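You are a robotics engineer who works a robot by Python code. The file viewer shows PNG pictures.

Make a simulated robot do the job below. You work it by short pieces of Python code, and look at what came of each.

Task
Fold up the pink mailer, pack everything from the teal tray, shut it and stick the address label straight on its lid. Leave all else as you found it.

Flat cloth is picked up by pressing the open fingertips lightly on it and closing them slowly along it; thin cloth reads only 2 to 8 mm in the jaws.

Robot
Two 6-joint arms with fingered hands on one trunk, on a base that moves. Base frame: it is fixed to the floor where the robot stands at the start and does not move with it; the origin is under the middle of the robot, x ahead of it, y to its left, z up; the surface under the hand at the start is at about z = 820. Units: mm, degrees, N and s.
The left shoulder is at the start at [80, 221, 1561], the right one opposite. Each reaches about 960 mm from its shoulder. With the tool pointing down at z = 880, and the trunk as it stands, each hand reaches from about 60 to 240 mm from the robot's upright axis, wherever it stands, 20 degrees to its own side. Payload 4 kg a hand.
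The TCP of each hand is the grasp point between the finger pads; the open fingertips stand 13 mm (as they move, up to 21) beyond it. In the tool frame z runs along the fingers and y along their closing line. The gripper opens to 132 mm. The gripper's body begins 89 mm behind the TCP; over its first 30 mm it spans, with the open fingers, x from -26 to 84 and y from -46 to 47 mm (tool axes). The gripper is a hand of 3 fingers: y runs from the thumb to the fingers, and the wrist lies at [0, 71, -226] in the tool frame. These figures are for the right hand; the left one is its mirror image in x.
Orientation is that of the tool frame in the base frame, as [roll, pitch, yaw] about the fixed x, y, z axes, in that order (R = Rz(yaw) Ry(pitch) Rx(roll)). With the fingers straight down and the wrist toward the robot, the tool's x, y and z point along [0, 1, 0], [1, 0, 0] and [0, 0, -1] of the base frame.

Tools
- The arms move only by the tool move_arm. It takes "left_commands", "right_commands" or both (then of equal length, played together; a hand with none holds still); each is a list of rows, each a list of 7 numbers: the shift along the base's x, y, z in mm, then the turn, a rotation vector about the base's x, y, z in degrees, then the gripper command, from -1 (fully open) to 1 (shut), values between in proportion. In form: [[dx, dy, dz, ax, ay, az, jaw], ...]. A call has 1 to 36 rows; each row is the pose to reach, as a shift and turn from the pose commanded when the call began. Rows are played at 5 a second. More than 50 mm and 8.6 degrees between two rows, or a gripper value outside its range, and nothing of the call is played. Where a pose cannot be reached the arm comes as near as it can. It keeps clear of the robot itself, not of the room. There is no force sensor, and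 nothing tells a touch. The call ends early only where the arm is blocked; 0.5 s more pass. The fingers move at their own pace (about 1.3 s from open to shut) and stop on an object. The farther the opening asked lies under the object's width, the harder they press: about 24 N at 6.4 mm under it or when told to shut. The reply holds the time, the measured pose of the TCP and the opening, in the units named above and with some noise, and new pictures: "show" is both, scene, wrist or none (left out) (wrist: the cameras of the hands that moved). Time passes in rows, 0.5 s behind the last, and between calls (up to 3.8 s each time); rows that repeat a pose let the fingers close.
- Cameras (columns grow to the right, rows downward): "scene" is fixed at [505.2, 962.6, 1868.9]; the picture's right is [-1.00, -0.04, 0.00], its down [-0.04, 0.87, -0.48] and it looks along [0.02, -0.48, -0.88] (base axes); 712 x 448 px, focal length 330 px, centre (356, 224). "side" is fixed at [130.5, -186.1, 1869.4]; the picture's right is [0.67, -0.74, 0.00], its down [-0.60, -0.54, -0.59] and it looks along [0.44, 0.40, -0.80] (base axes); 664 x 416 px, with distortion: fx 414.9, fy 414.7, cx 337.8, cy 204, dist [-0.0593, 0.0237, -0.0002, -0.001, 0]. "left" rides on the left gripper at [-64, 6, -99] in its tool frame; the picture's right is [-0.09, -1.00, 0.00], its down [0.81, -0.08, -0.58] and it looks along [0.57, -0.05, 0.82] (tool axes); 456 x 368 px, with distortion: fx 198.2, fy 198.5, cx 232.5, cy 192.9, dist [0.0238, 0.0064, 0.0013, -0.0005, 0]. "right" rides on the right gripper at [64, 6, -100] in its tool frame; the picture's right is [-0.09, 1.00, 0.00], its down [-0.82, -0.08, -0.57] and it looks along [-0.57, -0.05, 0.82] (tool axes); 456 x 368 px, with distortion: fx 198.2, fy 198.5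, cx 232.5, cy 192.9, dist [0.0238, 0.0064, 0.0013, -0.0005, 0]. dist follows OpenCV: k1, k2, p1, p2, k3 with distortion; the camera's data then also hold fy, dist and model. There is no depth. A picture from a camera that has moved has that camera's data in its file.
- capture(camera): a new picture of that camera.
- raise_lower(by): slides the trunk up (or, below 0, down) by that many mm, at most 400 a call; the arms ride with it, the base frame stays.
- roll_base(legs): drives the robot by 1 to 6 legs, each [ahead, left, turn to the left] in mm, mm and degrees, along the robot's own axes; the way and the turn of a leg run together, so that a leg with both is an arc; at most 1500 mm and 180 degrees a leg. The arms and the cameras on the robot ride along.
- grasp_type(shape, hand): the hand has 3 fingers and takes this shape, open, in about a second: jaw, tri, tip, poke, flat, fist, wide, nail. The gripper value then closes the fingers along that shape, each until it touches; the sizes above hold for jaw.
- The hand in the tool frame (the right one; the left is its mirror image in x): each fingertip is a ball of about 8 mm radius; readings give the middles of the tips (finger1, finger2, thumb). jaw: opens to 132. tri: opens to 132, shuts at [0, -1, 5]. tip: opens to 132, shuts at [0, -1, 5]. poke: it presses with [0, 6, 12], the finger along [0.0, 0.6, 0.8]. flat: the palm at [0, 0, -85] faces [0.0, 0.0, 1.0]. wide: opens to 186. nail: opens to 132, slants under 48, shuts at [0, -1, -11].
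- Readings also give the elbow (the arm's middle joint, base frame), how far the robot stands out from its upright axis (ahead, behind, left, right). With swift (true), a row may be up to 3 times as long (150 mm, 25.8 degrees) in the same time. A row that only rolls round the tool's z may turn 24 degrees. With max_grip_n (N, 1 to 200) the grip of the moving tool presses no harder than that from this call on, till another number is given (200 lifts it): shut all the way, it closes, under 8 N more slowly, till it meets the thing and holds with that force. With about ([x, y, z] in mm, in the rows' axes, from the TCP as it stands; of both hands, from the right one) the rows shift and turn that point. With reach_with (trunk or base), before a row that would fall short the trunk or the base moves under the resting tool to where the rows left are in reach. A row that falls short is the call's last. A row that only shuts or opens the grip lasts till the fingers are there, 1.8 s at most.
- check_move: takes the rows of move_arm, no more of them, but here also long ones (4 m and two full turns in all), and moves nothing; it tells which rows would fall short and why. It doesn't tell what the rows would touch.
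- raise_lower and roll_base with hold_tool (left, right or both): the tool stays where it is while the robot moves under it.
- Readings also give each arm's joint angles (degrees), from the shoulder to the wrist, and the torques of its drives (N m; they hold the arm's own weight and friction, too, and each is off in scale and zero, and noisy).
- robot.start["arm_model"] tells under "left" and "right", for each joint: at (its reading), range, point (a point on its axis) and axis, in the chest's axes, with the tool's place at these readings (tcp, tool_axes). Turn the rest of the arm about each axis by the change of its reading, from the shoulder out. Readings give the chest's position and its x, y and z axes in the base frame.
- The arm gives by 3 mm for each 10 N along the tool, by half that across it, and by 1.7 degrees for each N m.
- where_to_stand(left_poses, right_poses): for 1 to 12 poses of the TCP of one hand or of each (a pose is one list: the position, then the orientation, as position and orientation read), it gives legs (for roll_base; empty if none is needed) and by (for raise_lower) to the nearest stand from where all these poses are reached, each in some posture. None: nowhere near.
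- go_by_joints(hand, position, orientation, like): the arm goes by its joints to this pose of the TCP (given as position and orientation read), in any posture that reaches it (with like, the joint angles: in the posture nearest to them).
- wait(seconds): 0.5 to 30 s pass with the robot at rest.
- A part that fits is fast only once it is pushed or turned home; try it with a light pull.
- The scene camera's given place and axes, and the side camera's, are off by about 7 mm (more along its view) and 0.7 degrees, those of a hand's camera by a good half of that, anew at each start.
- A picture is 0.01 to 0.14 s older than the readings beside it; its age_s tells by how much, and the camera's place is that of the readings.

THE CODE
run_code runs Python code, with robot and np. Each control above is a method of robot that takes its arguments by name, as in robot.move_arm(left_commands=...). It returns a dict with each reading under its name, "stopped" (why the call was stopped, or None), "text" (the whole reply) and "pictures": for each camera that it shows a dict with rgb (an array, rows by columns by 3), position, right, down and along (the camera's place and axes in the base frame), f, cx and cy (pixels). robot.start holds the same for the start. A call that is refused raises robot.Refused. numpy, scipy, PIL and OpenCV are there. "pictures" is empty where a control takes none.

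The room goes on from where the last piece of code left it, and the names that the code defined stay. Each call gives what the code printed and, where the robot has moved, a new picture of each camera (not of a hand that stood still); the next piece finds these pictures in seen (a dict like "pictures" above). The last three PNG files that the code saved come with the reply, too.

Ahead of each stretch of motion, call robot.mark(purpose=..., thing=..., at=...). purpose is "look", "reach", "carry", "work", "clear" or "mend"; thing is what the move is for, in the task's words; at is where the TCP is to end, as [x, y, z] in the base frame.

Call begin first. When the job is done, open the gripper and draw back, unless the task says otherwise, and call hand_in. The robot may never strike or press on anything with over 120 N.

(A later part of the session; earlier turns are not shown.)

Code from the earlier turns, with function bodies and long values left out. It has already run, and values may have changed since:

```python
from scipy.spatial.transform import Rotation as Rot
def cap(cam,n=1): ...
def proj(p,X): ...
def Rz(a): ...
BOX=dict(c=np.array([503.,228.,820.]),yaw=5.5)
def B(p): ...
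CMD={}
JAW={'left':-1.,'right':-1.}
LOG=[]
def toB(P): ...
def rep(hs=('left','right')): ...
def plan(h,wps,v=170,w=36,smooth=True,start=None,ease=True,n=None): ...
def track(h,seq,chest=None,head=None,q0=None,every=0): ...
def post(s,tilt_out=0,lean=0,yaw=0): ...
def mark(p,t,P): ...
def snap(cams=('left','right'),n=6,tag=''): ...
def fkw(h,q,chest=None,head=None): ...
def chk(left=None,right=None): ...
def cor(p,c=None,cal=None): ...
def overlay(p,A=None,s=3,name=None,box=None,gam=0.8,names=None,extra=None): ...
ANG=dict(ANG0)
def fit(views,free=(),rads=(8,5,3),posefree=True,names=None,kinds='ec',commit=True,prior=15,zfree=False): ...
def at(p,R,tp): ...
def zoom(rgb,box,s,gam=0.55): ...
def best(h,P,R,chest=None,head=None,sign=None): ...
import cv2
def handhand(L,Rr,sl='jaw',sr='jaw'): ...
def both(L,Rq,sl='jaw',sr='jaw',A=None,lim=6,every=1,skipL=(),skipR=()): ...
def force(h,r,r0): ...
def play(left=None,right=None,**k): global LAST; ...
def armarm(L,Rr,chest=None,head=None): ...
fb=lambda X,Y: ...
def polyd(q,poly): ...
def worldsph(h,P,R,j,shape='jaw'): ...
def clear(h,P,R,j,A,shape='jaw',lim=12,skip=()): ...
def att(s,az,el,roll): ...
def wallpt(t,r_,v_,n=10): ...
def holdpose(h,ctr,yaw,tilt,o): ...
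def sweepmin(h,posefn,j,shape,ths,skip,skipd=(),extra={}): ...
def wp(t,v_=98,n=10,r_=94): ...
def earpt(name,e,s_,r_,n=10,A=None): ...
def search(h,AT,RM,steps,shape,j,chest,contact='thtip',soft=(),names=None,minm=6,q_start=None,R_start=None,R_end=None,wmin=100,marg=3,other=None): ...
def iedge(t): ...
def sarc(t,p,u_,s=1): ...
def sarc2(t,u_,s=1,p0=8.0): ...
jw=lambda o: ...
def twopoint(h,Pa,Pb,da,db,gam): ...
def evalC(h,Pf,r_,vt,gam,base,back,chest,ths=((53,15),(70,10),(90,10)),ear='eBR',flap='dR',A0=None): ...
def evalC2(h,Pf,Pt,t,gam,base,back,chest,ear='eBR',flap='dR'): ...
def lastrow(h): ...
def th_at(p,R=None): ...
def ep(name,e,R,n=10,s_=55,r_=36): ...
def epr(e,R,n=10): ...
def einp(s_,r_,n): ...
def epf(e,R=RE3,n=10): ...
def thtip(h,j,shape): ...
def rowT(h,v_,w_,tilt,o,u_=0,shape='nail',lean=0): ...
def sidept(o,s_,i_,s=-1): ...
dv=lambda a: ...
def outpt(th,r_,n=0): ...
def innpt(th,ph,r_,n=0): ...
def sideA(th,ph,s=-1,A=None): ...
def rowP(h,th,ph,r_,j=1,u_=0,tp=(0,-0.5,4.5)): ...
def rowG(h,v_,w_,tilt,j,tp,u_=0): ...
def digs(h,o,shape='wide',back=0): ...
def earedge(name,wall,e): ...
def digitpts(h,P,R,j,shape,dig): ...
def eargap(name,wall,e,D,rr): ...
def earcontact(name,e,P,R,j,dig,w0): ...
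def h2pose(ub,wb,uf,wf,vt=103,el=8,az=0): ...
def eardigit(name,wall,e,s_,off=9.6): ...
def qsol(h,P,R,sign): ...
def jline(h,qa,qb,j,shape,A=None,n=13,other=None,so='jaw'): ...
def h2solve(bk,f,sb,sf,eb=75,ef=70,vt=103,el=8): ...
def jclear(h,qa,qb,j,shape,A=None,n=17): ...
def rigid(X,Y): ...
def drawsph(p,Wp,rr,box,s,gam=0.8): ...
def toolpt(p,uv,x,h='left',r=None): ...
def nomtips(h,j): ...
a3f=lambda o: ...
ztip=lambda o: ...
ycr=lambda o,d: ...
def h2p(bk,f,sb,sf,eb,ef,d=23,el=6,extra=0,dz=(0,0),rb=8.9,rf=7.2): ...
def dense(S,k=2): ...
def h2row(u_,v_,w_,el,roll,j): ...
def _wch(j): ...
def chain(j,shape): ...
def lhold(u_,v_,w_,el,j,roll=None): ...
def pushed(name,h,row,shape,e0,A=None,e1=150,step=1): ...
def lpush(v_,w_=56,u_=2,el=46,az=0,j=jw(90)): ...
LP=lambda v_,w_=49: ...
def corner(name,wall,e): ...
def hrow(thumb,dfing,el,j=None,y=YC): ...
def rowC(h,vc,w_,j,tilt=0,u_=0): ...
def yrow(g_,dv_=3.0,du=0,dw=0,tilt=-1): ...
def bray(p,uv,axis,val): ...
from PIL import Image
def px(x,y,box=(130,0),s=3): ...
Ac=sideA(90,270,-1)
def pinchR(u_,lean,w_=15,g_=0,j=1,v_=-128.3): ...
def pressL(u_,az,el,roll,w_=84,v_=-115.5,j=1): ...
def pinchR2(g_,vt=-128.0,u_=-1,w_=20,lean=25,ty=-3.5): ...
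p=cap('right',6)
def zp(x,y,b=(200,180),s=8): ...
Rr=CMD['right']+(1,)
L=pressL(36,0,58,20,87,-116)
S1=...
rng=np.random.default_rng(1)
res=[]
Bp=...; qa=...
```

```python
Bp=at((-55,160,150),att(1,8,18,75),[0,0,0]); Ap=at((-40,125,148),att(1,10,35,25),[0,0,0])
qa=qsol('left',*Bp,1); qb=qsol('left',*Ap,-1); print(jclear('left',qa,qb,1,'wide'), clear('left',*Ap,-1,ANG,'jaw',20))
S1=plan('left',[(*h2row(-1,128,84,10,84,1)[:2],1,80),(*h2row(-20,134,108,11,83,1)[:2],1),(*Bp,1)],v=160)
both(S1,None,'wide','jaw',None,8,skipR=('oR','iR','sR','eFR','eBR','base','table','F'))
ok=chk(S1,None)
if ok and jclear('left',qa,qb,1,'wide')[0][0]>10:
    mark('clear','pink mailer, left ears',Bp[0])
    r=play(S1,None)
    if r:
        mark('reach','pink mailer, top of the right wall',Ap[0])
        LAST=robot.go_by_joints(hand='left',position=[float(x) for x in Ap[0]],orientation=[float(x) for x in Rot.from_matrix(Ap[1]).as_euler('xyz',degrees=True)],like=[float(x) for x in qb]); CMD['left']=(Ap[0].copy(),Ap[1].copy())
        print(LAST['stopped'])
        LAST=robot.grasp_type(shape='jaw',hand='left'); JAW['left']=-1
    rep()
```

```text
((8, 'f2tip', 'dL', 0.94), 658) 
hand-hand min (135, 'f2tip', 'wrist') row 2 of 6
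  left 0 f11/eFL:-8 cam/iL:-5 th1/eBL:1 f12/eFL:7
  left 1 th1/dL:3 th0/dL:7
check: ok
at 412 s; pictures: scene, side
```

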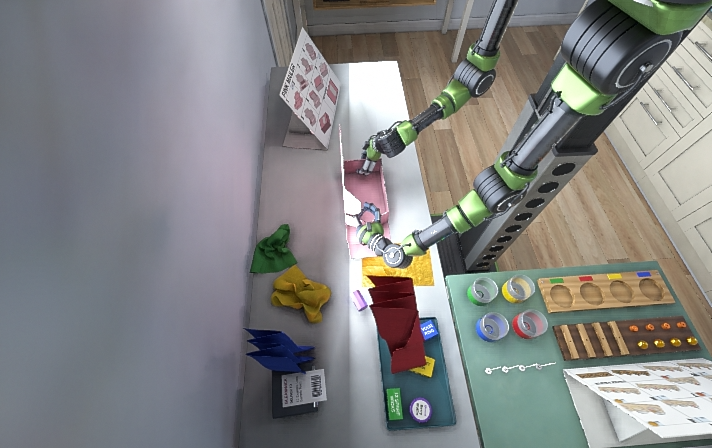

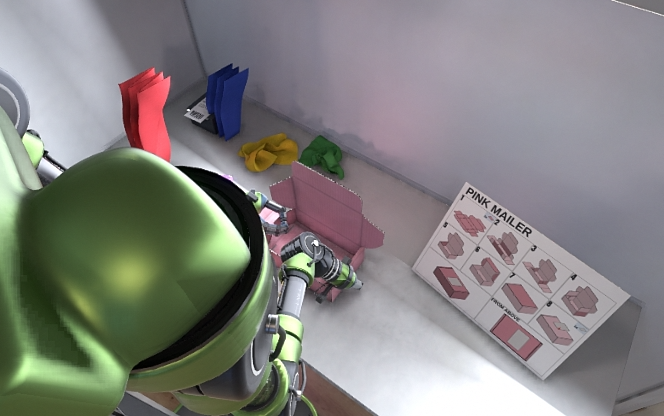

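```python
Bp=at((-60,160,150),att(1,8,18,75),[0,0,0]); Ap=at((-56,128,148),att(1,10,35,25),[0,0,0])
qa=qsol('left',*Bp,1); qb=qsol('left',*Ap,-1); jc=jclear('left',qa,qb,1,'wide'); print(jc, clear('left',*Ap,-1,ANG,'jaw',20))
S1=plan('left',[(*h2row(-1,128,84,10,84,1)[:2],1,80),(*h2row(-22,134,108,11,83,1)[:2],1),(*Bp,1)],v=160)
def gbj(h,P,R,like=None):
    global LAST
    k=dict(hand=h,position=[float(x) for x in P],orientation=[float(x) for x in Rot.from_matrix(R).as_euler('xyz',degrees=True)])
    if like is not None: k['like']=[float(x) for x in like]
    LAST=robot.go_by_joints(**k); LOG.append(LAST); CMD[h]=(np.array(P,float).copy(),R.copy()); print('gbj',LAST['stopped']); return LAST
def shape(h,s):
    global LAST
    LAST=robot.grasp_type(shape=s,hand=h); LOG.append(LAST); JAW[h]=-1; return LAST
ok=chk(S1,None)
if ok and jc[0][0]>10:
    mark('clear','pink mailer, left ears',Bp[0])
    r=play(S1,None)
    if r:
        mark('reach','pink mailer, top of the right wall',Ap[0])
        gbj('left',*Ap,qb); shape('left','jaw')
    rep()
```

```text
((20, 'f2tip', 'dL', 0.12), 657) 
check: ok
gbj None
t 420.1 stopped None chest [47.2, 200.5, 1542.5]
left tcpB [-56.2 128.9 147.6] err [-0.2  0.9 -0.4] [0.  0.1 0.2] open 131.1 jaw
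   tips tool [[-12.9, 68.1, 7.9], [12.5, 66.8, 8.4], [-0.4, -69.4, 6.9]] 
   tips box [[-89.2, 83.6, 189.2], [-65.0, 81.9, 196.7], [-33.2, 164.0, 92.0]]
   q [11.0, -16.3, 0.0, 109.5, 17.2, -76.9, -107.7] tau [-1.62, 3.2, -1.62, 7.25, 0.45, 0.22, -0.08]
right tcpB [  -1.5 -125.5   20.4] err [-0.1 -0.5 -0.5] [-0.2 -0.  -0.2] open 8.6 jaw
   tips tool [[12.6, 17.0, 4.2], [-12.3, 15.7, 4.1], [0.5, -5.3, 2.9]] 
   tips box [[-11.1, -108.5, 11.2], [11.4, -109.8, 21.8], [-0.7, -130.8, 17.6]]
   q [-30.2, -2.9, 0.0, 79.1, -46.8, -81.8, -42.6] tau [-0.25, 8.46, 0.48, 6.82, -0.84, -0.05, 0.13]
at 420 s; pictures: scene, right, left, side
```

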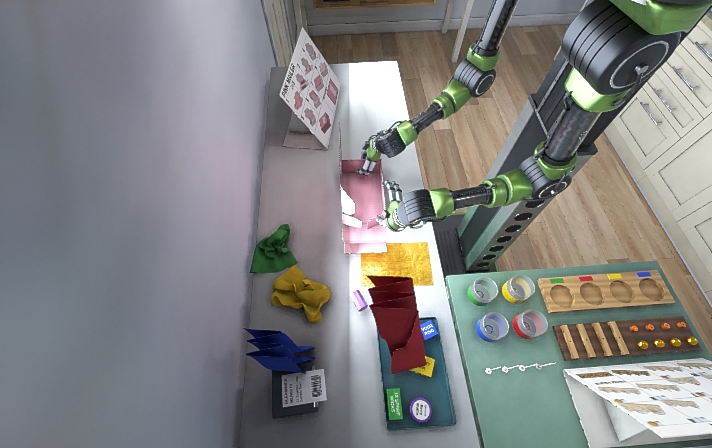

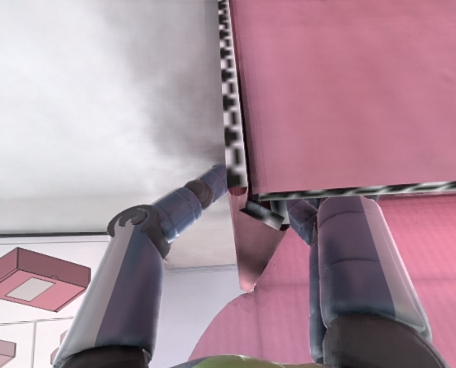

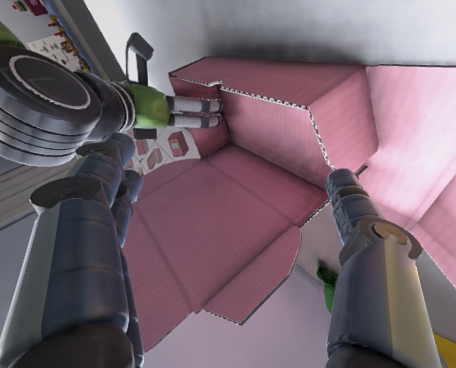

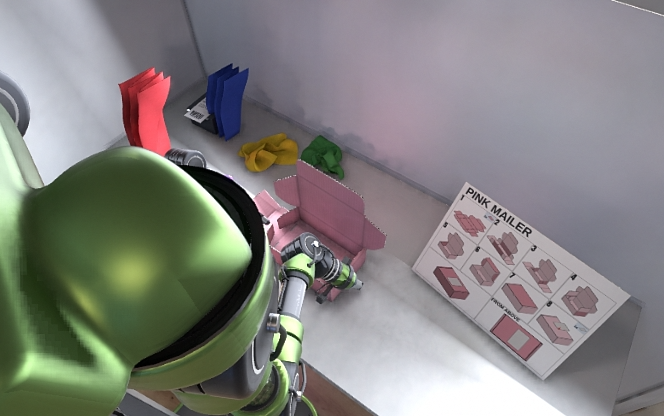

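```python
V=snap(('left','right','scene','side'),6)
ANG.update(Ac)
overlay(V['left'],ANG,2.5,'o.png',None,0.7)
overlay(V['scene'],ANG,7,'o2.png',(320,120,440,295),0.9)
overlay(V['side'],ANG,6,'o3.png',(240,150,400,310),0.7)
```

```text
at 420 s; pictures: o.png, o2.png, o3.png
```

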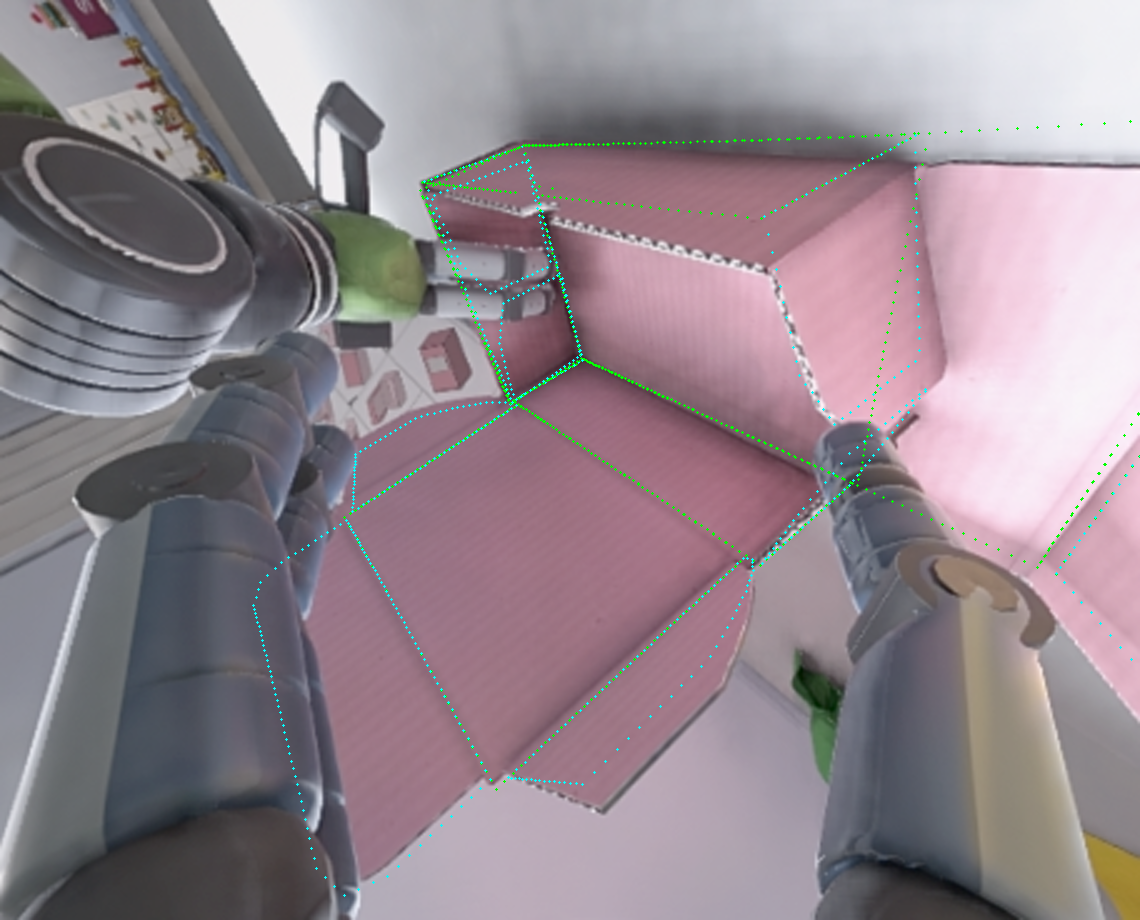

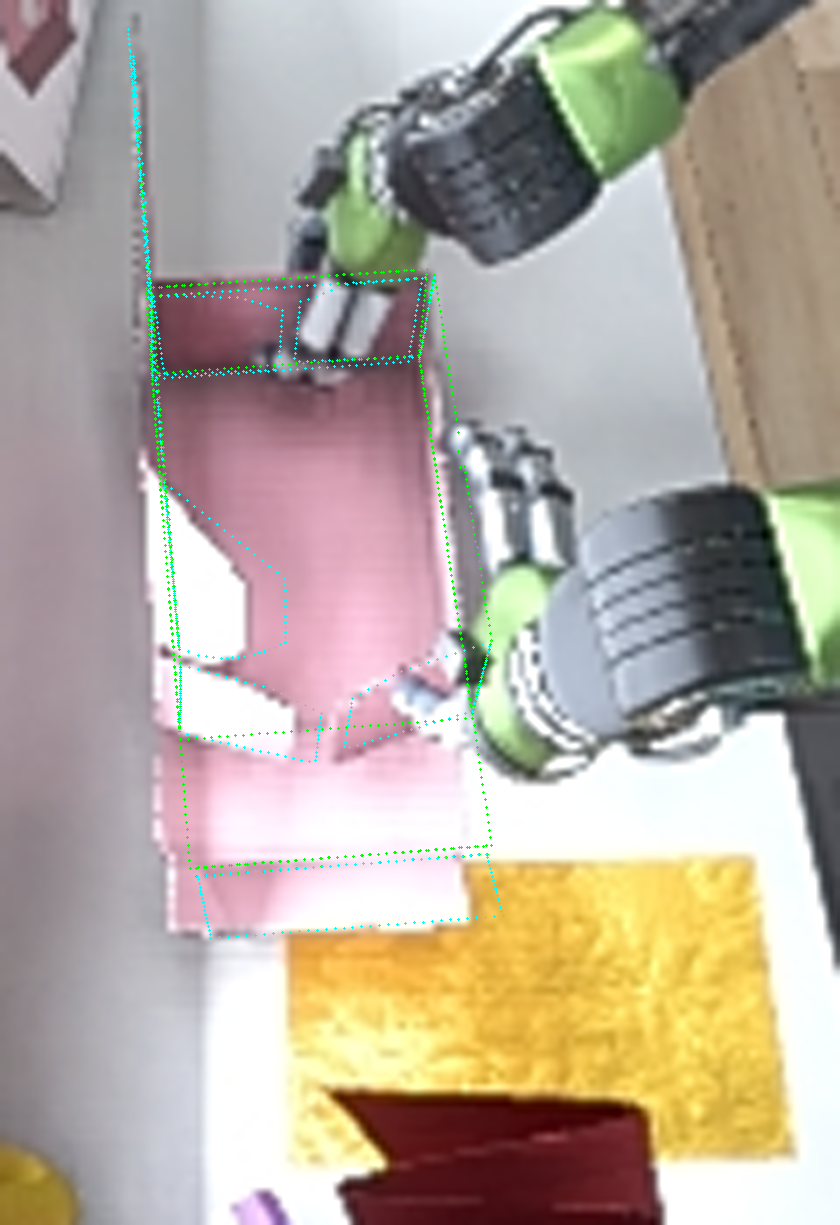

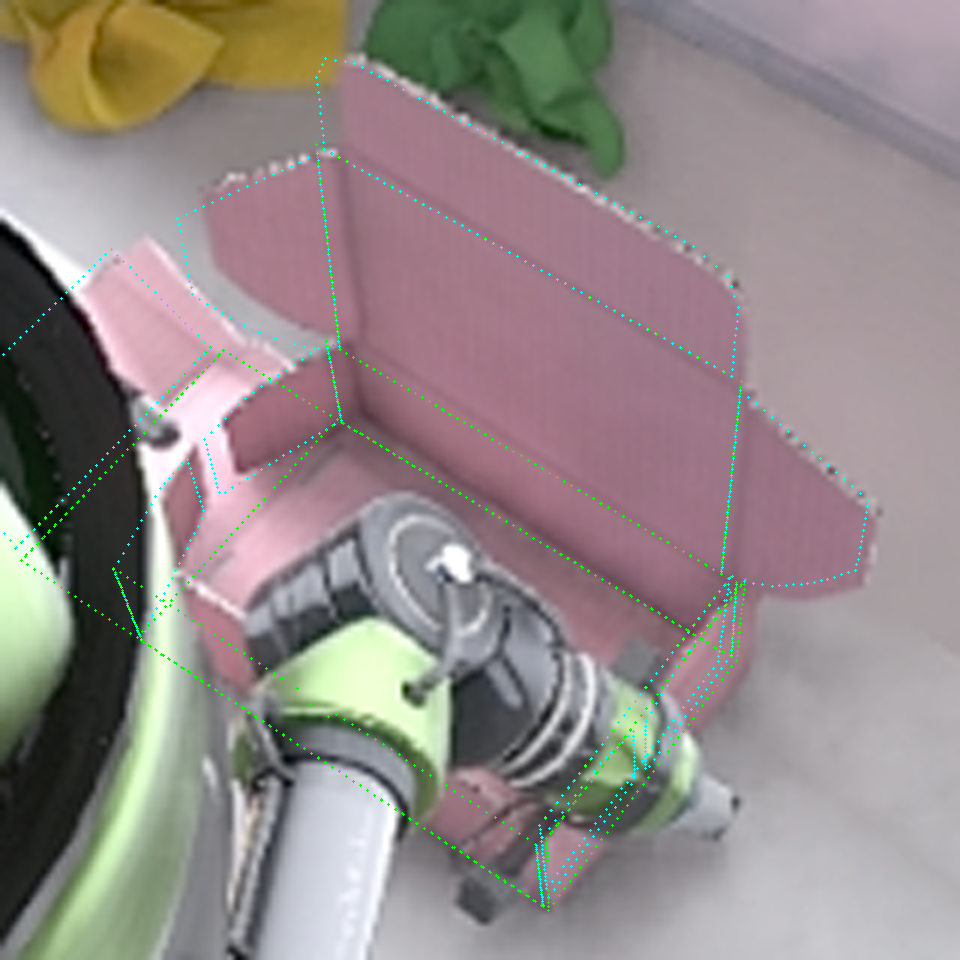

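```python
piv=B([0,-118,0]); BOX['yaw']-=2.8; BOX['c']=piv-Rz(BOX['yaw'])@np.array([0,-118,0.]); ANG['dL']=40
fit([V['left'],V['scene'],V['side']],free=('F','Bk','lid','dL','eFL','eBL','sL','iL','tuck','dR'),rads=(7,5,3))
overlay(V['left'],ANG,2.5,'o.png',None,0.7)
p=V['right']; Image.fromarray(zoom(p['rgb'],(200,180,300,305),8,0.7)).save('z.png')
rep(('right',))
```

```text
fit n [271, 46, 341] med 0.26 c [518.37 253.62 822.  ] yaw 4.77 {'F': 89.4, 'Bk': 92.8, 'lid': -2.6, 'dL': 41.5, 'eFL': 68.8, 'eBL': 70.6, 'sL': -3.6, 'iL': 42.6, 'tuck': 0.4, 'dR': -1.3}
t 420.1 stopped None chest [47.2, 200.5, 1542.5]
right tcpB [   0.5 -122.2   20.4] err [-0.  -0.5 -0.5] [-0.2 -0.  -0.2] open 8.6 jaw
   tips tool [[12.6, 17.0, 4.2], [-12.3, 15.7, 4.1], [0.5, -5.3, 2.9]] 
   tips box [[-9.9, -105.7, 11.2], [12.6, -105.9, 21.8], [1.5, -127.4, 17.6]]
   q [-30.2, -2.9, 0.0, 79.1, -46.8, -81.8, -42.6] tau [-0.25, 8.46, 0.48, 6.82, -0.84, -0.05, 0.13]
at 420 s; pictures: o.png, z.png
```

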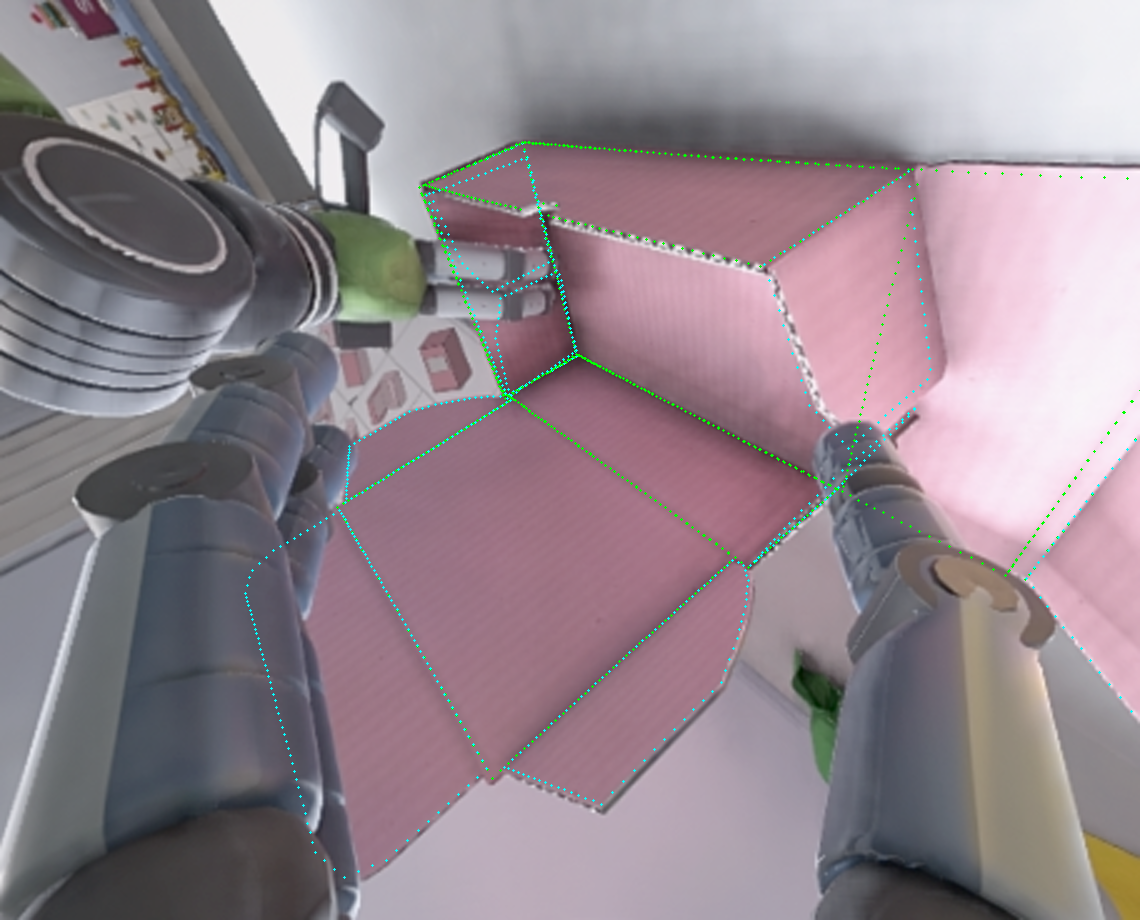

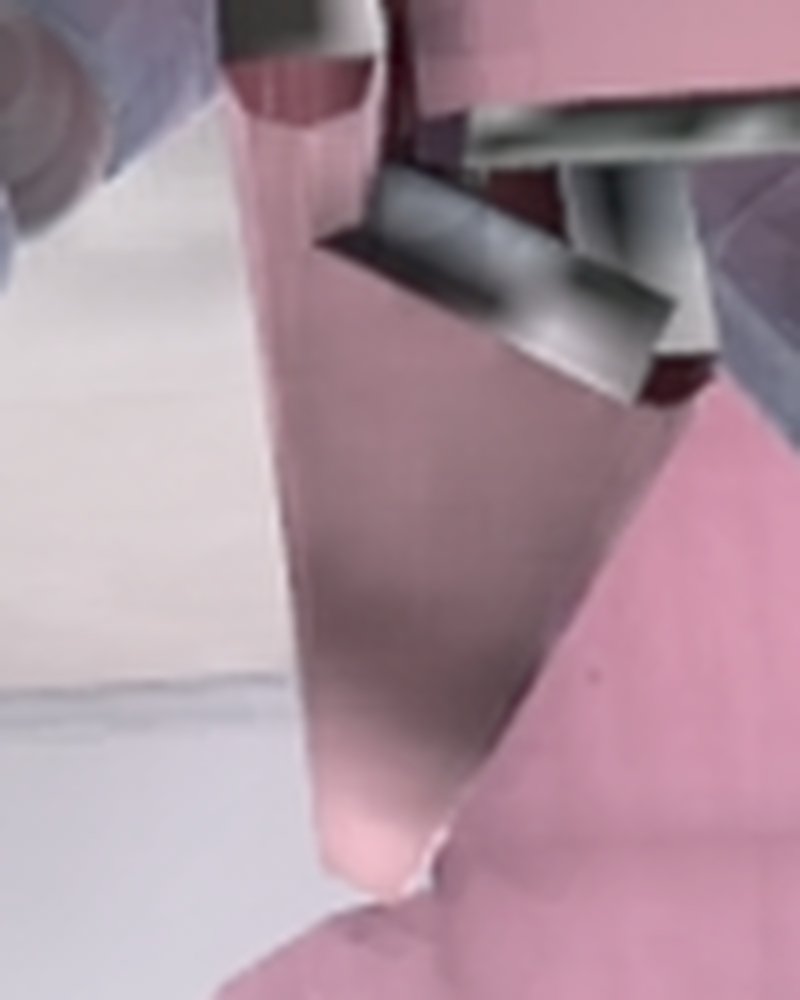

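```python
c1=bray(p,zp(655,405),0,-73.7); c2=bray(p,zp(385,900),0,73.7); print(c1,c2,'inner hinge',bray(p,zp(652,352),0,-73.7))
Rr=CMD['right']+(1,)
SKR=('oR','iR','sR','eFR','eBR','base','table','F')
for ul,el,ro,az in [(36,58,20,0),(38,58,20,0),(40,55,20,0),(36,55,15,0),(38,52,12,0)]:
    L=pressL(ul,az,el,ro,84,-114.5); print((ul,el,ro),handhand(L,Rr),armarm(L,Rr),clear('left',*L,ANG,'jaw',14,('eFR','eBR')))
Lp=pressL(38,0,55,18,97,-114.5)
W=[(*at((-5,60,135),att(1,4,42,22),[0,0,0]),0.0),(*at((30,-30,122),att(1,0,50,20),[0,0,0]),0.9),(*pressL(38,0,55,18,106,-100)[:2],1),(*Lp[:2],1,80)]
S=plan('left',W,v=170)
both(S,None,'jaw','jaw',None,12,skipR=SKR); print([armarm(s,Rr) for s in S]); track('left',S); chk(S,None)
```

```text
[ -73.7 -115.1   74.2] [  73.7 -115.7   72.5] inner hinge [ -73.7 -115.    73.3]
(36, 58, 20) (19, 'cam', 'wrist') 117 thtip/sR:-2 thtip/iR:-1 thtip/oR:1 th2/sR:2 th2/iR:2 neck/tuck:3 neck/lid:3 f1tip/sR:4 body/lid:5 f1tip/oR:5 wrist/tuck:6 th2/oR:6 f1tip/iR:9 f12/sR:9 f12/oR:10 f2tip/sR:12 f2tip/oR:12 f12/iR:13
(38, 58, 20) (20, 'cam', 'wrist') 119 thtip/sR:-2 thtip/iR:-1 neck/tuck:1 thtip/oR:1 neck/lid:1 th2/sR:2 th2/iR:2 body/lid:3 wrist/tuck:4 f1tip/sR:4 f1tip/oR:5 th2/oR:6 f1tip/iR:9 f12/sR:9 f12/oR:10 f2tip/sR:12 f2tip/oR:12 f12/iR:13 th0/lid:14
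(40, 55, 20) (24, 'cam', 'wrist') 122 thtip/sR:-2 neck/tuck:-1 thtip/iR:-1 neck/lid:-1 body/lid:1 wrist/tuck:1 thtip/oR:1 th2/sR:2 th2/iR:2 f1tip/sR:5 f1tip/oR:5 th2/oR:6 f1tip/iR:9 f12/sR:9 f12/oR:10 th0/lid:12 f2tip/sR:12 f2tip/oR:12 f12/iR:13 th1/lid:13
(36, 55, 15) (18, 'cam', 'wrist') 120 thtip/sR:-2 thtip/iR:-1 thtip/oR:1 th2/sR:2 th2/iR:2 neck/tuck:2 wrist/tuck:2 neck/lid:3 body/lid:6 f1tip/sR:6 th2/oR:6 f1tip/oR:7 f12/sR:11 f1tip/iR:11 f12/oR:11 f2tip/sR:12 f2tip/oR:12
(38, 52, 12) (21, 'cam', 'wrist') 123 thtip/sR:-2 wrist/tuck:-1 thtip/iR:-1 neck/tuck:-0 neck/lid:0 thtip/oR:1 th2/sR:1 th2/iR:2 body/lid:4 th2/oR:6 f1tip/sR:7 f1tip/oR:8 f12/sR:12 f2tip/sR:12 f1tip/iR:12 f2tip/oR:12 f12/oR:12
hand-hand min (12, 'cam', 'wrist') row 9 of 11
  left 3 body/dL:5
  left 4 body/dL:2
  left 5 body/dL:10
  left 6 neck/tuck:6 body/lid:8 body/tuck:10 neck/lid:10
  left 7 neck/tuck:2 body/lid:4 body/tuck:7 neck/lid:7 wrist/tuck:9
  left 8 neck/tuck:1 body/lid:3 body/tuck:5 neck/lid:6 wrist/tuck:8
  left 9 neck/tuck:0 body/lid:3 neck/lid:4 wrist/tuck:6 body/tuck:7
  left 10 neck/tuck:1 neck/lid:2 body/lid:3 wrist/tuck:4 body/tuck:9 thtip/sR:11
[265, 248, 232, 215, 196, 178, 162, 146, 136, 130, 125]
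left 11 rows, margin 32.6 max step 5.5 end [-32.  17.  72.  -9. -81. -72.]
check: ok
at 420 s; pictures: scene, side
```

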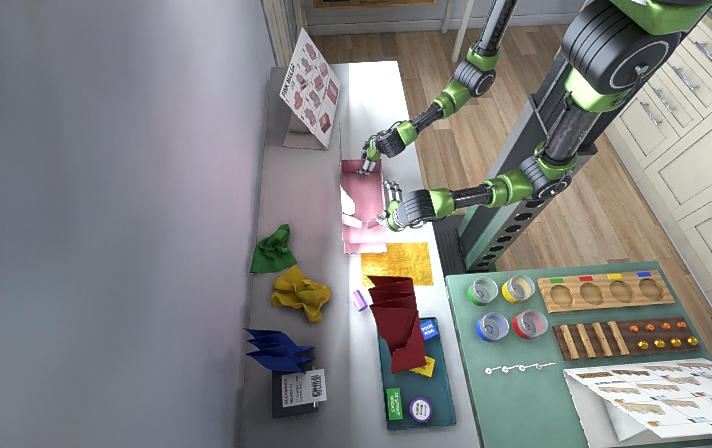

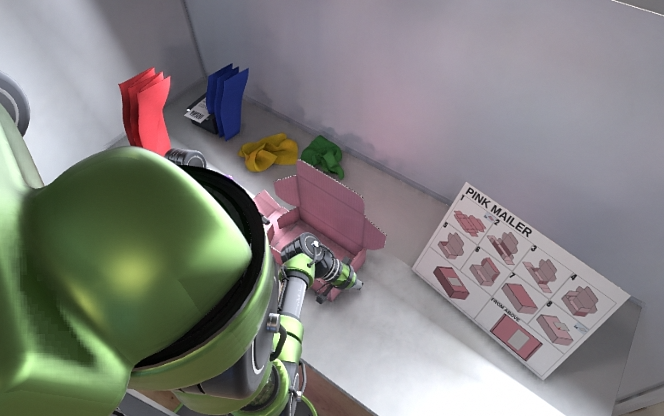

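```python
Lp=pressL(34,0,54,22,91,-114.8)
W=[(*at((-18,60,132),att(1,5,40,24),[0,0,0]),0.0),(*at((20,-30,115),att(1,2,47,23),[0,0,0]),0.9),(*pressL(33,0,52,22,98,-98)[:2],1),(*Lp[:2],1,80)]
S=plan('left',W,v=170)
both(S,None,'jaw','jaw',None,8,skipR=SKR); print([armarm(s,Rr) for s in S])
if chk(S,None):
    mark('reach','pink mailer, top of the right wall',Lp[0])
    r=play(S,None); rep(); L_free=LAST
    V=snap(('left','right'),6)
    Image.fromarray(zoom(V['right']['rgb'],(180,170,330,345),5,0.7)).save('z.png')
    Image.fromarray(zoom(V['left']['rgb'],(130,80,330,280),4,0.7)).save('l.png')
```

```text
hand-hand min (18, 'cam', 'wrist') row 9 of 11
  left 8 neck/tuck:7
  left 9 neck/tuck:5 neck/lid:6 body/lid:7
  left 10 thtip/sR:5 neck/tuck:5 neck/lid:6 thtip/iR:6 body/lid:6 thtip/oR:7
[265, 248, 230, 212, 192, 173, 156, 141, 134, 125, 120]
check: ok
t 422.9 stopped None chest [48.8, 200.8, 1541.7]
left tcpB [  31.  -119.3   99.9] err [ 0.4 -0.1  0.8] [ 0.3  0.1 -0. ] open 10.3 jaw
   tips tool [[-11.7, 14.8, 6.1], [12.2, 14.2, 6.4], [0.0, -14.2, 5.1]] 
   tips box [[14.6, -130.4, 100.4], [37.0, -137.4, 105.1], [36.3, -111.6, 88.1]]
   q [-32.8, 14.6, 0.0, 74.3, -9.3, -78.1, -74.5] tau [-1.86, 14.1, -1.28, 6.75, 0.02, 0.32, -0.08]
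right tcpB [   0.7 -122.2   20.2] err [ 0.2 -0.5 -0.7] [-0.2 -0.  -0.2] open 8.6 jaw
   tips tool [[12.6, 17.0, 4.2], [-12.3, 15.7, 4.1], [0.5, -5.3, 2.9]] 
   tips box [[-9.7, -105.7, 11.0], [12.8, -105.9, 21.6], [1.7, -127.5, 17.4]]
   q [-30.3, -3.1, 0.0, 79.3, -46.8, -81.8, -42.6] tau [-0.61, 8.82, 0.17, 7.3, -0.84, 0.07, 0.16]
at 423 s; pictures: scene, left, side, z.png, l.png
```

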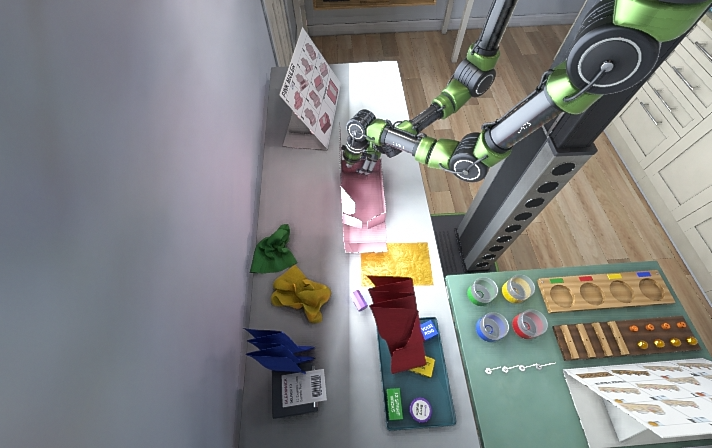

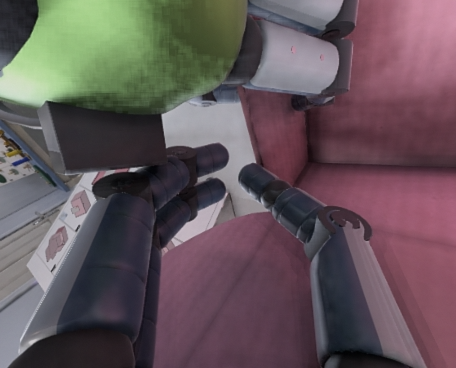

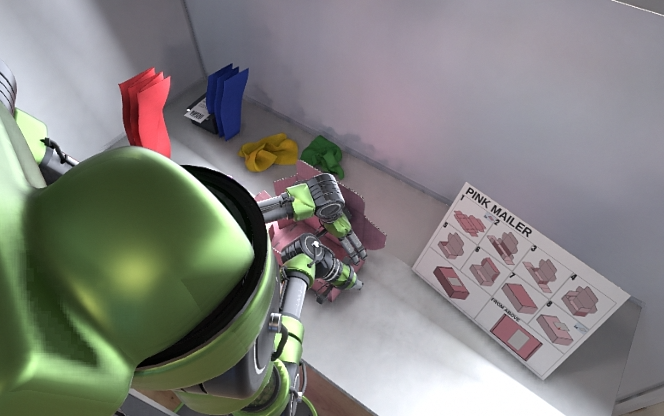

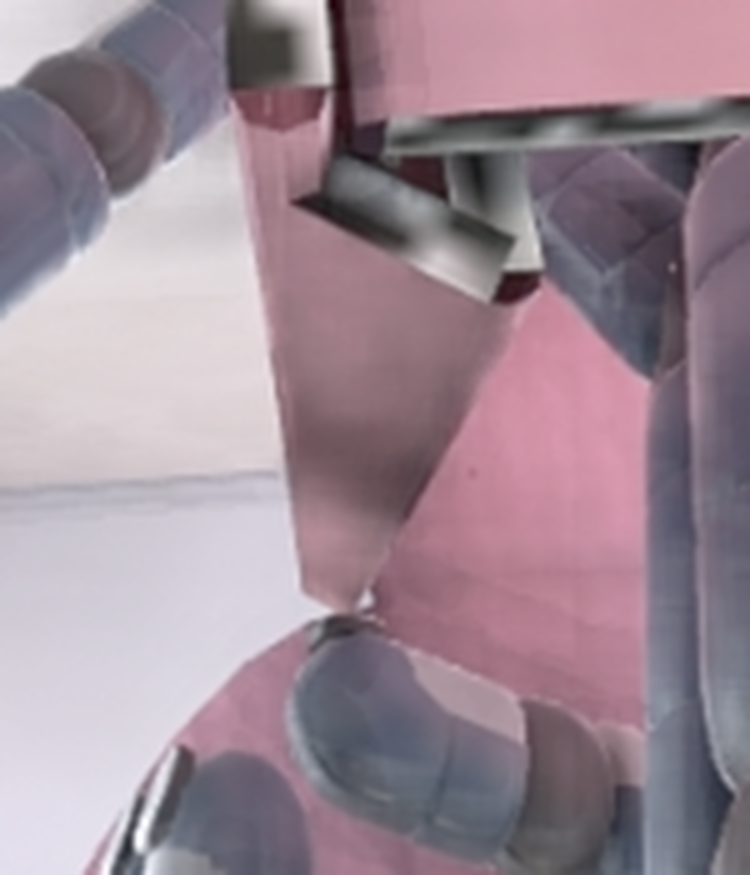

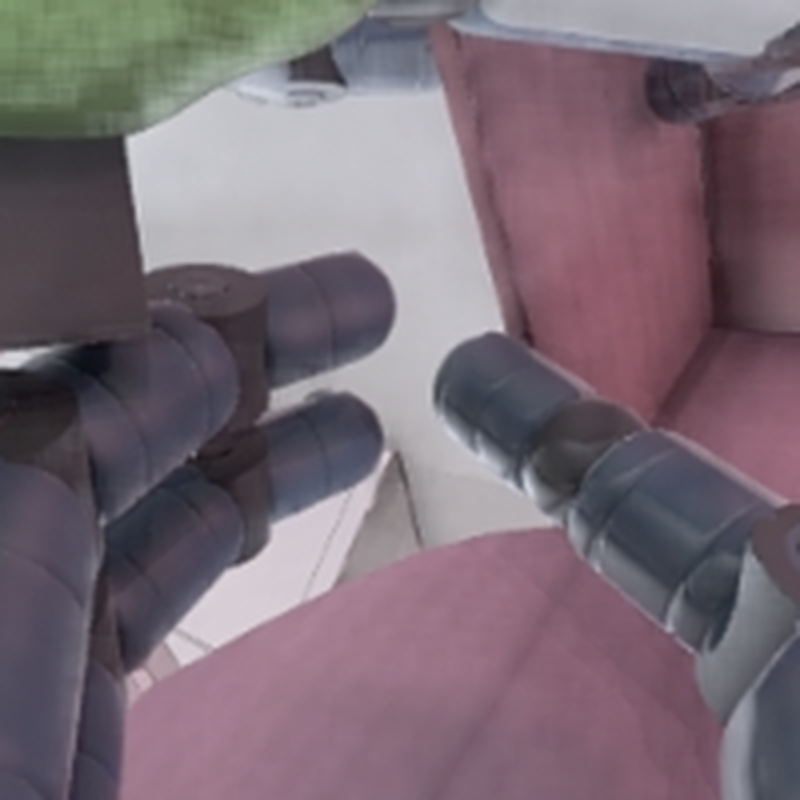

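```python
r=robot.capture(camera='left'); print({k:r[k] for k in r if 'left_' in k})
tl=np.array(r['left_fingertips'][2]) if 'left_fingertips' in r else np.array(LAST['left_fingertips'][2]); print(tl)
def pressL2(u_,v_,w_,el=54,ro=22): return (*at([u_,v_,w_],att(1,0,el,ro),tl),1)
S=[pressL2(35,-115.3,w_) for w_ in (85,80,76,73)]
print(armarm(S[-1],Rr),handhand(S[-1],Rr))
if chk(S,None):
    mark('work','pink mailer, press the right wall\'s top',S[-1][0])
    r=play(S,None); rep(); print(force('left',LAST,L_free))
    V=snap(('left','right'),6)
    Image.fromarray(zoom(V['right']['rgb'],(180,170,330,345),5,0.7)).save('z.png')
    Image.fromarray(zoom(V['left']['rgb'],(160,60,360,260),4,0.7)).save('l.png')
```

```text
{}
[  0.  -14.2   5.1]
112 (16, 'f11', 'body')
check: ok
t 424.4 stopped None chest [48.8, 200.8, 1541.7]
left tcpB [  28.9 -123.4   86.1] err [-0.8 -0.5  1.2] [0.3 0.1 0.1] open 0.1 jaw
   tips tool [[-11.9, 1.9, 4.7], [11.9, 2.3, 3.8], [0.1, 0.5, 0.6]] 
   tips box [[17.1, -124.0, 80.7], [39.1, -131.0, 86.9], [28.8, -124.2, 85.9]]
   q [-33.3, 15.1, 0.0, 71.2, -9.5, -75.7, -73.6] tau [-1.68, 13.65, -1.64, 7.29, -0.07, 0.27, -0.08]
right tcpB [   0.9 -122.1   20.4] err [ 0.4 -0.4 -0.5] [-0.2 -0.  -0.2] open 8.6 jaw
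   tips tool [[12.6, 17.0, 4.2], [-12.3, 15.7, 4.1], [0.5, -5.3, 2.9]] 
   tips box [[-9.5, -105.6, 11.2], [13.1, -105.9, 21.8], [1.9, -127.4, 17.6]]
   q [-30.3, -3.1, 0.0, 79.3, -46.8, -81.8, -42.6] tau [-0.67, 8.92, 0.13, 7.34, -0.78, -0.08, 0.2]
[-0.7  1.1  1.2]
at 431 s; pictures: scene, left, side, z.png, l.png
```

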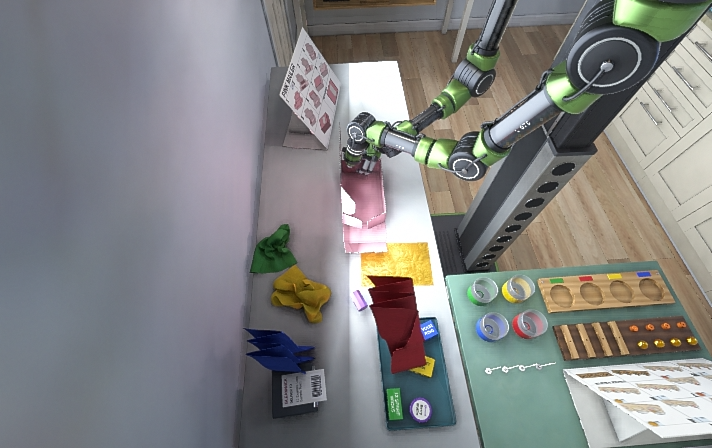

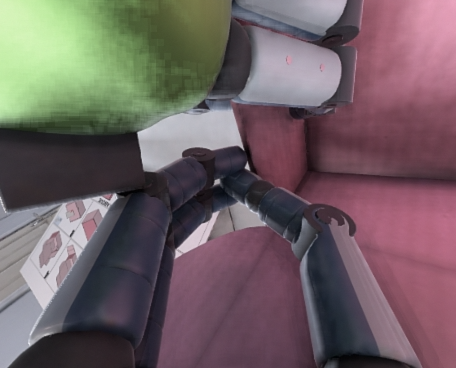

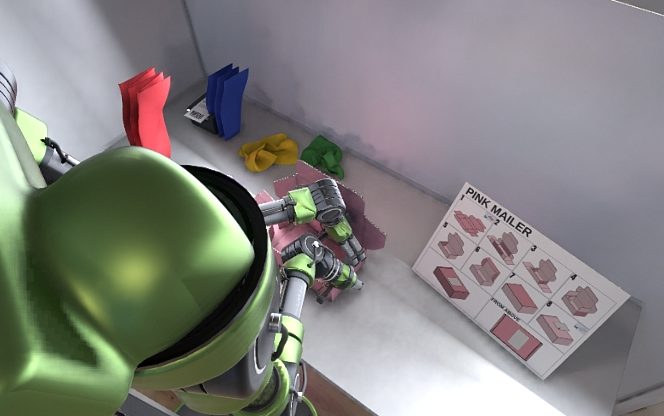

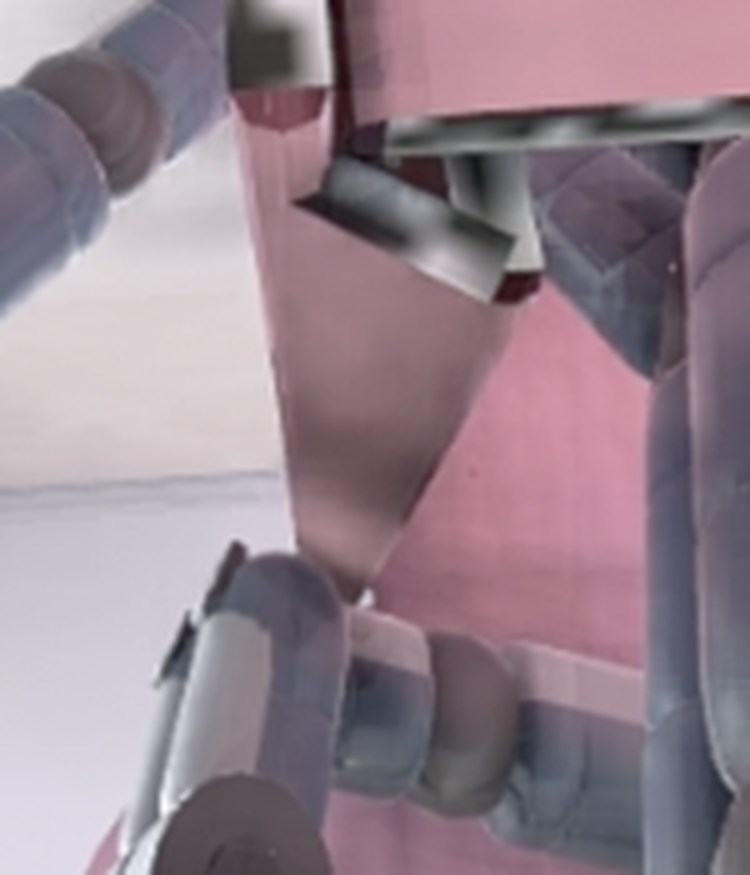

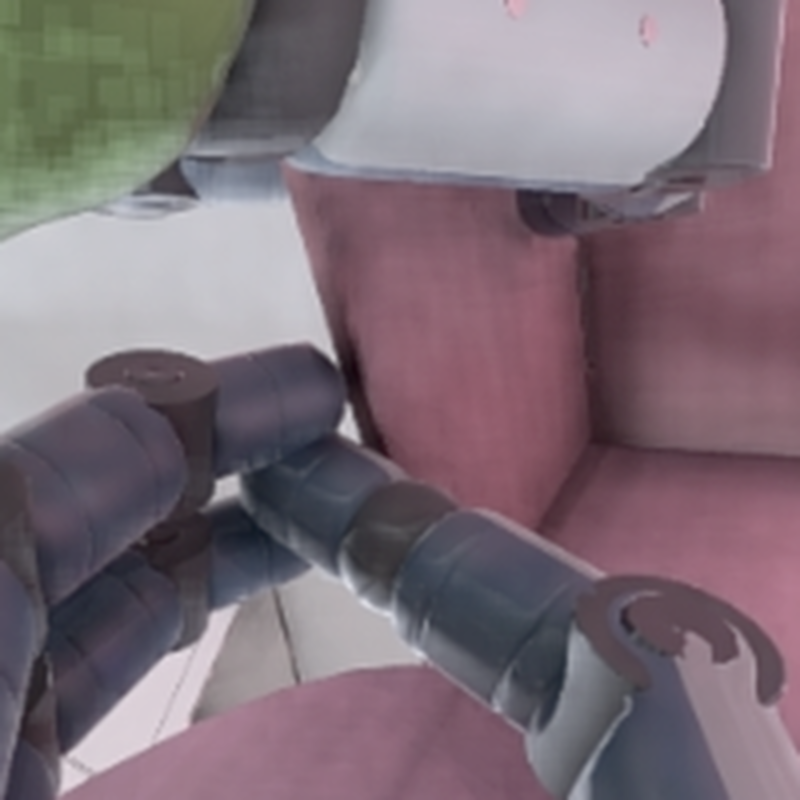

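```python
tl=np.array([-11.9,1.9,4.7])
print(toB(CMD['left'][0]+CMD['left'][1]@tl))
S=[pressL2(20,v_,w_) for v_,w_ in ((-120,85),(-116,84.5),(-116,80),(-116,76),(-116,72))]
print([armarm(s,Rr) for s in S],handhand(S[-1],Rr),clear('left',*S[-1],ANG,'jaw',8,('eFR','eBR','oR','sR','iR')))
if chk(S,None):
    mark('work','pink mailer, press the right wall\'s top',S[-1][0])
    r=play(S,None,max_grip_n=200); rep(); print(force('left',LAST,L_free))
    V=snap(('left','right'),3)
    Image.fromarray(zoom(V['right']['rgb'],(180,170,330,345),5,0.7)).save('z.png')
    Image.fromarray(zoom(V['left']['rgb'],(160,60,360,260),4,0.7)).save('l.png')
```

```text
[  17.94 -123.54   79.48]
[118, 120, 117, 115, 112] (18, 'f11', 'body') neck/tuck:4 neck/lid:5 body/lid:5 wrist/tuck:7
check: ok
t 434.6 stopped None chest [46.9, 200.8, 1542.8]
left tcpB [  33.9 -116.6   84.4] err [ 2.1 -1.2  7. ] [-0.2 -0.   0.1] open 0.1 jaw
   tips tool [[-11.6, 4.3, 4.3], [12.0, 3.5, 4.7], [0.1, 2.4, 0.5]] 
   tips box [[21.5, -118.9, 80.7], [43.7, -125.6, 85.2], [33.1, -118.8, 85.3]]
   q [-32.1, 15.2, 0.0, 70.7, -8.9, -74.8, -74.7] tau [-0.88, 5.88, -1.45, 0.82, -1.57, -0.51, -0.33]
right tcpB [   0.7 -122.1   20.2] err [ 0.2 -0.4 -0.7] [-0.2 -0.1 -0.2] open 8.7 jaw
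   tips tool [[12.6, 17.0, 4.2], [-12.3, 15.7, 4.1], [0.5, -5.3, 2.9]] 
   tips box [[-9.7, -105.6, 11.0], [12.9, -105.8, 21.7], [1.7, -127.4, 17.4]]
   q [-30.2, -2.9, 0.0, 78.9, -46.9, -81.7, -42.5] tau [-1.02, 8.57, 0.06, 7.6, -0.81, -0.3, 0.08]
[  2.1   1.5 -16.1]
at 435 s; pictures: scene, left, side, z.png, l.png
```

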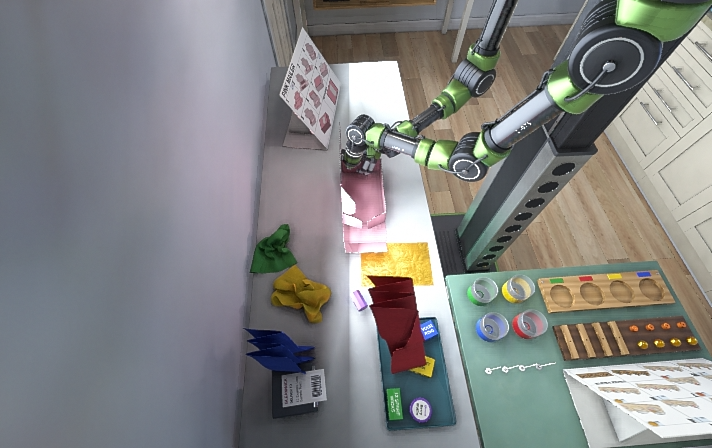

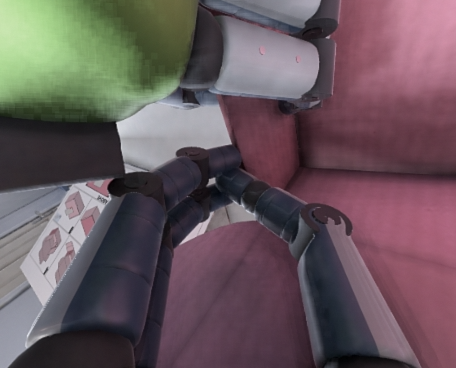

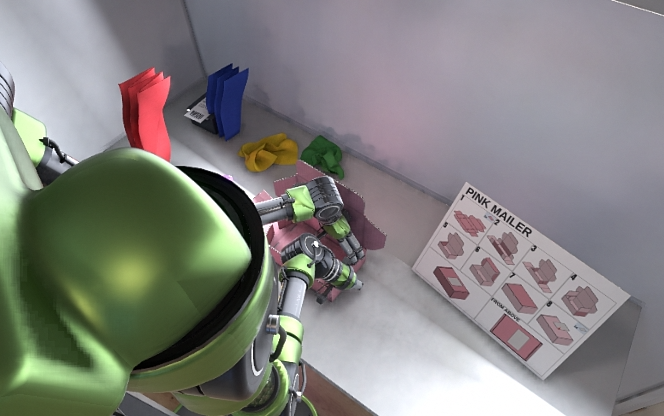

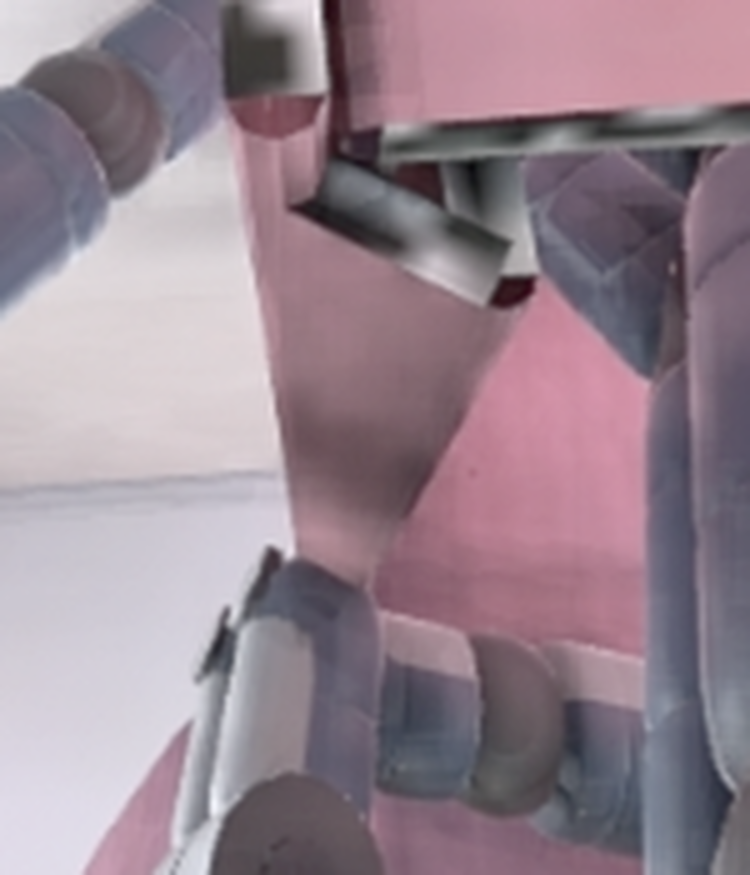

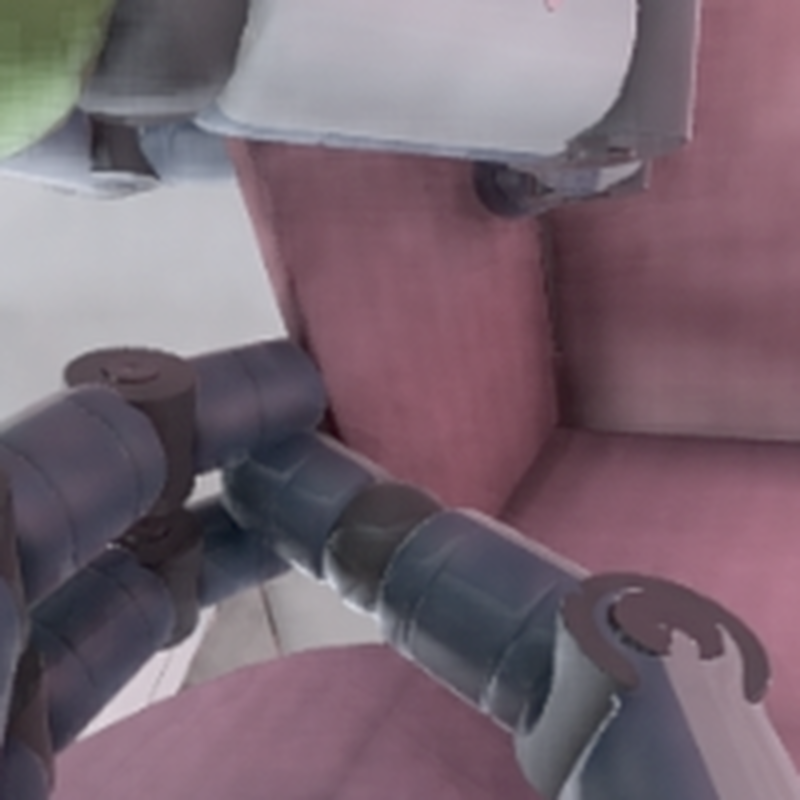

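```python
p=cap('left',12); p['cam']='left'
x=p['rgb'][100:180,275:320].astype(float); gy=x.mean(2); lo,hi=np.percentile(gy,[1,99])
im=np.clip((x-lo*0.8)/(hi*1.3-lo*0.8),0,1)*255
im=cv2.resize(im.astype(np.uint8),None,fx=13,fy=13,interpolation=cv2.INTER_LANCZOS4)
im2=im.copy()
def drw(im,pts,col,b=(275,100),s=13):
    for u_,v_ in (proj(cor(p),np.array([B(t) for t in pts]))+0.5-b)*s-0.5: cv2.circle(im,(int(u_),int(v_)),2,col,-1)
drw(im2,[(u_,-113.3,1.5) for u_ in np.arange(25,54,4)],(0,255,0)); drw(im2,[(u_,-113.3,5.5) for u_ in np.arange(0,74,4)],(0,255,255))
Image.fromarray(np.hstack([im,im2])).save('z.png'); print(toB(p['position']))
```

```text
[-27.81 -43.86 155.  ]
at 435 s; pictures: z.png
```

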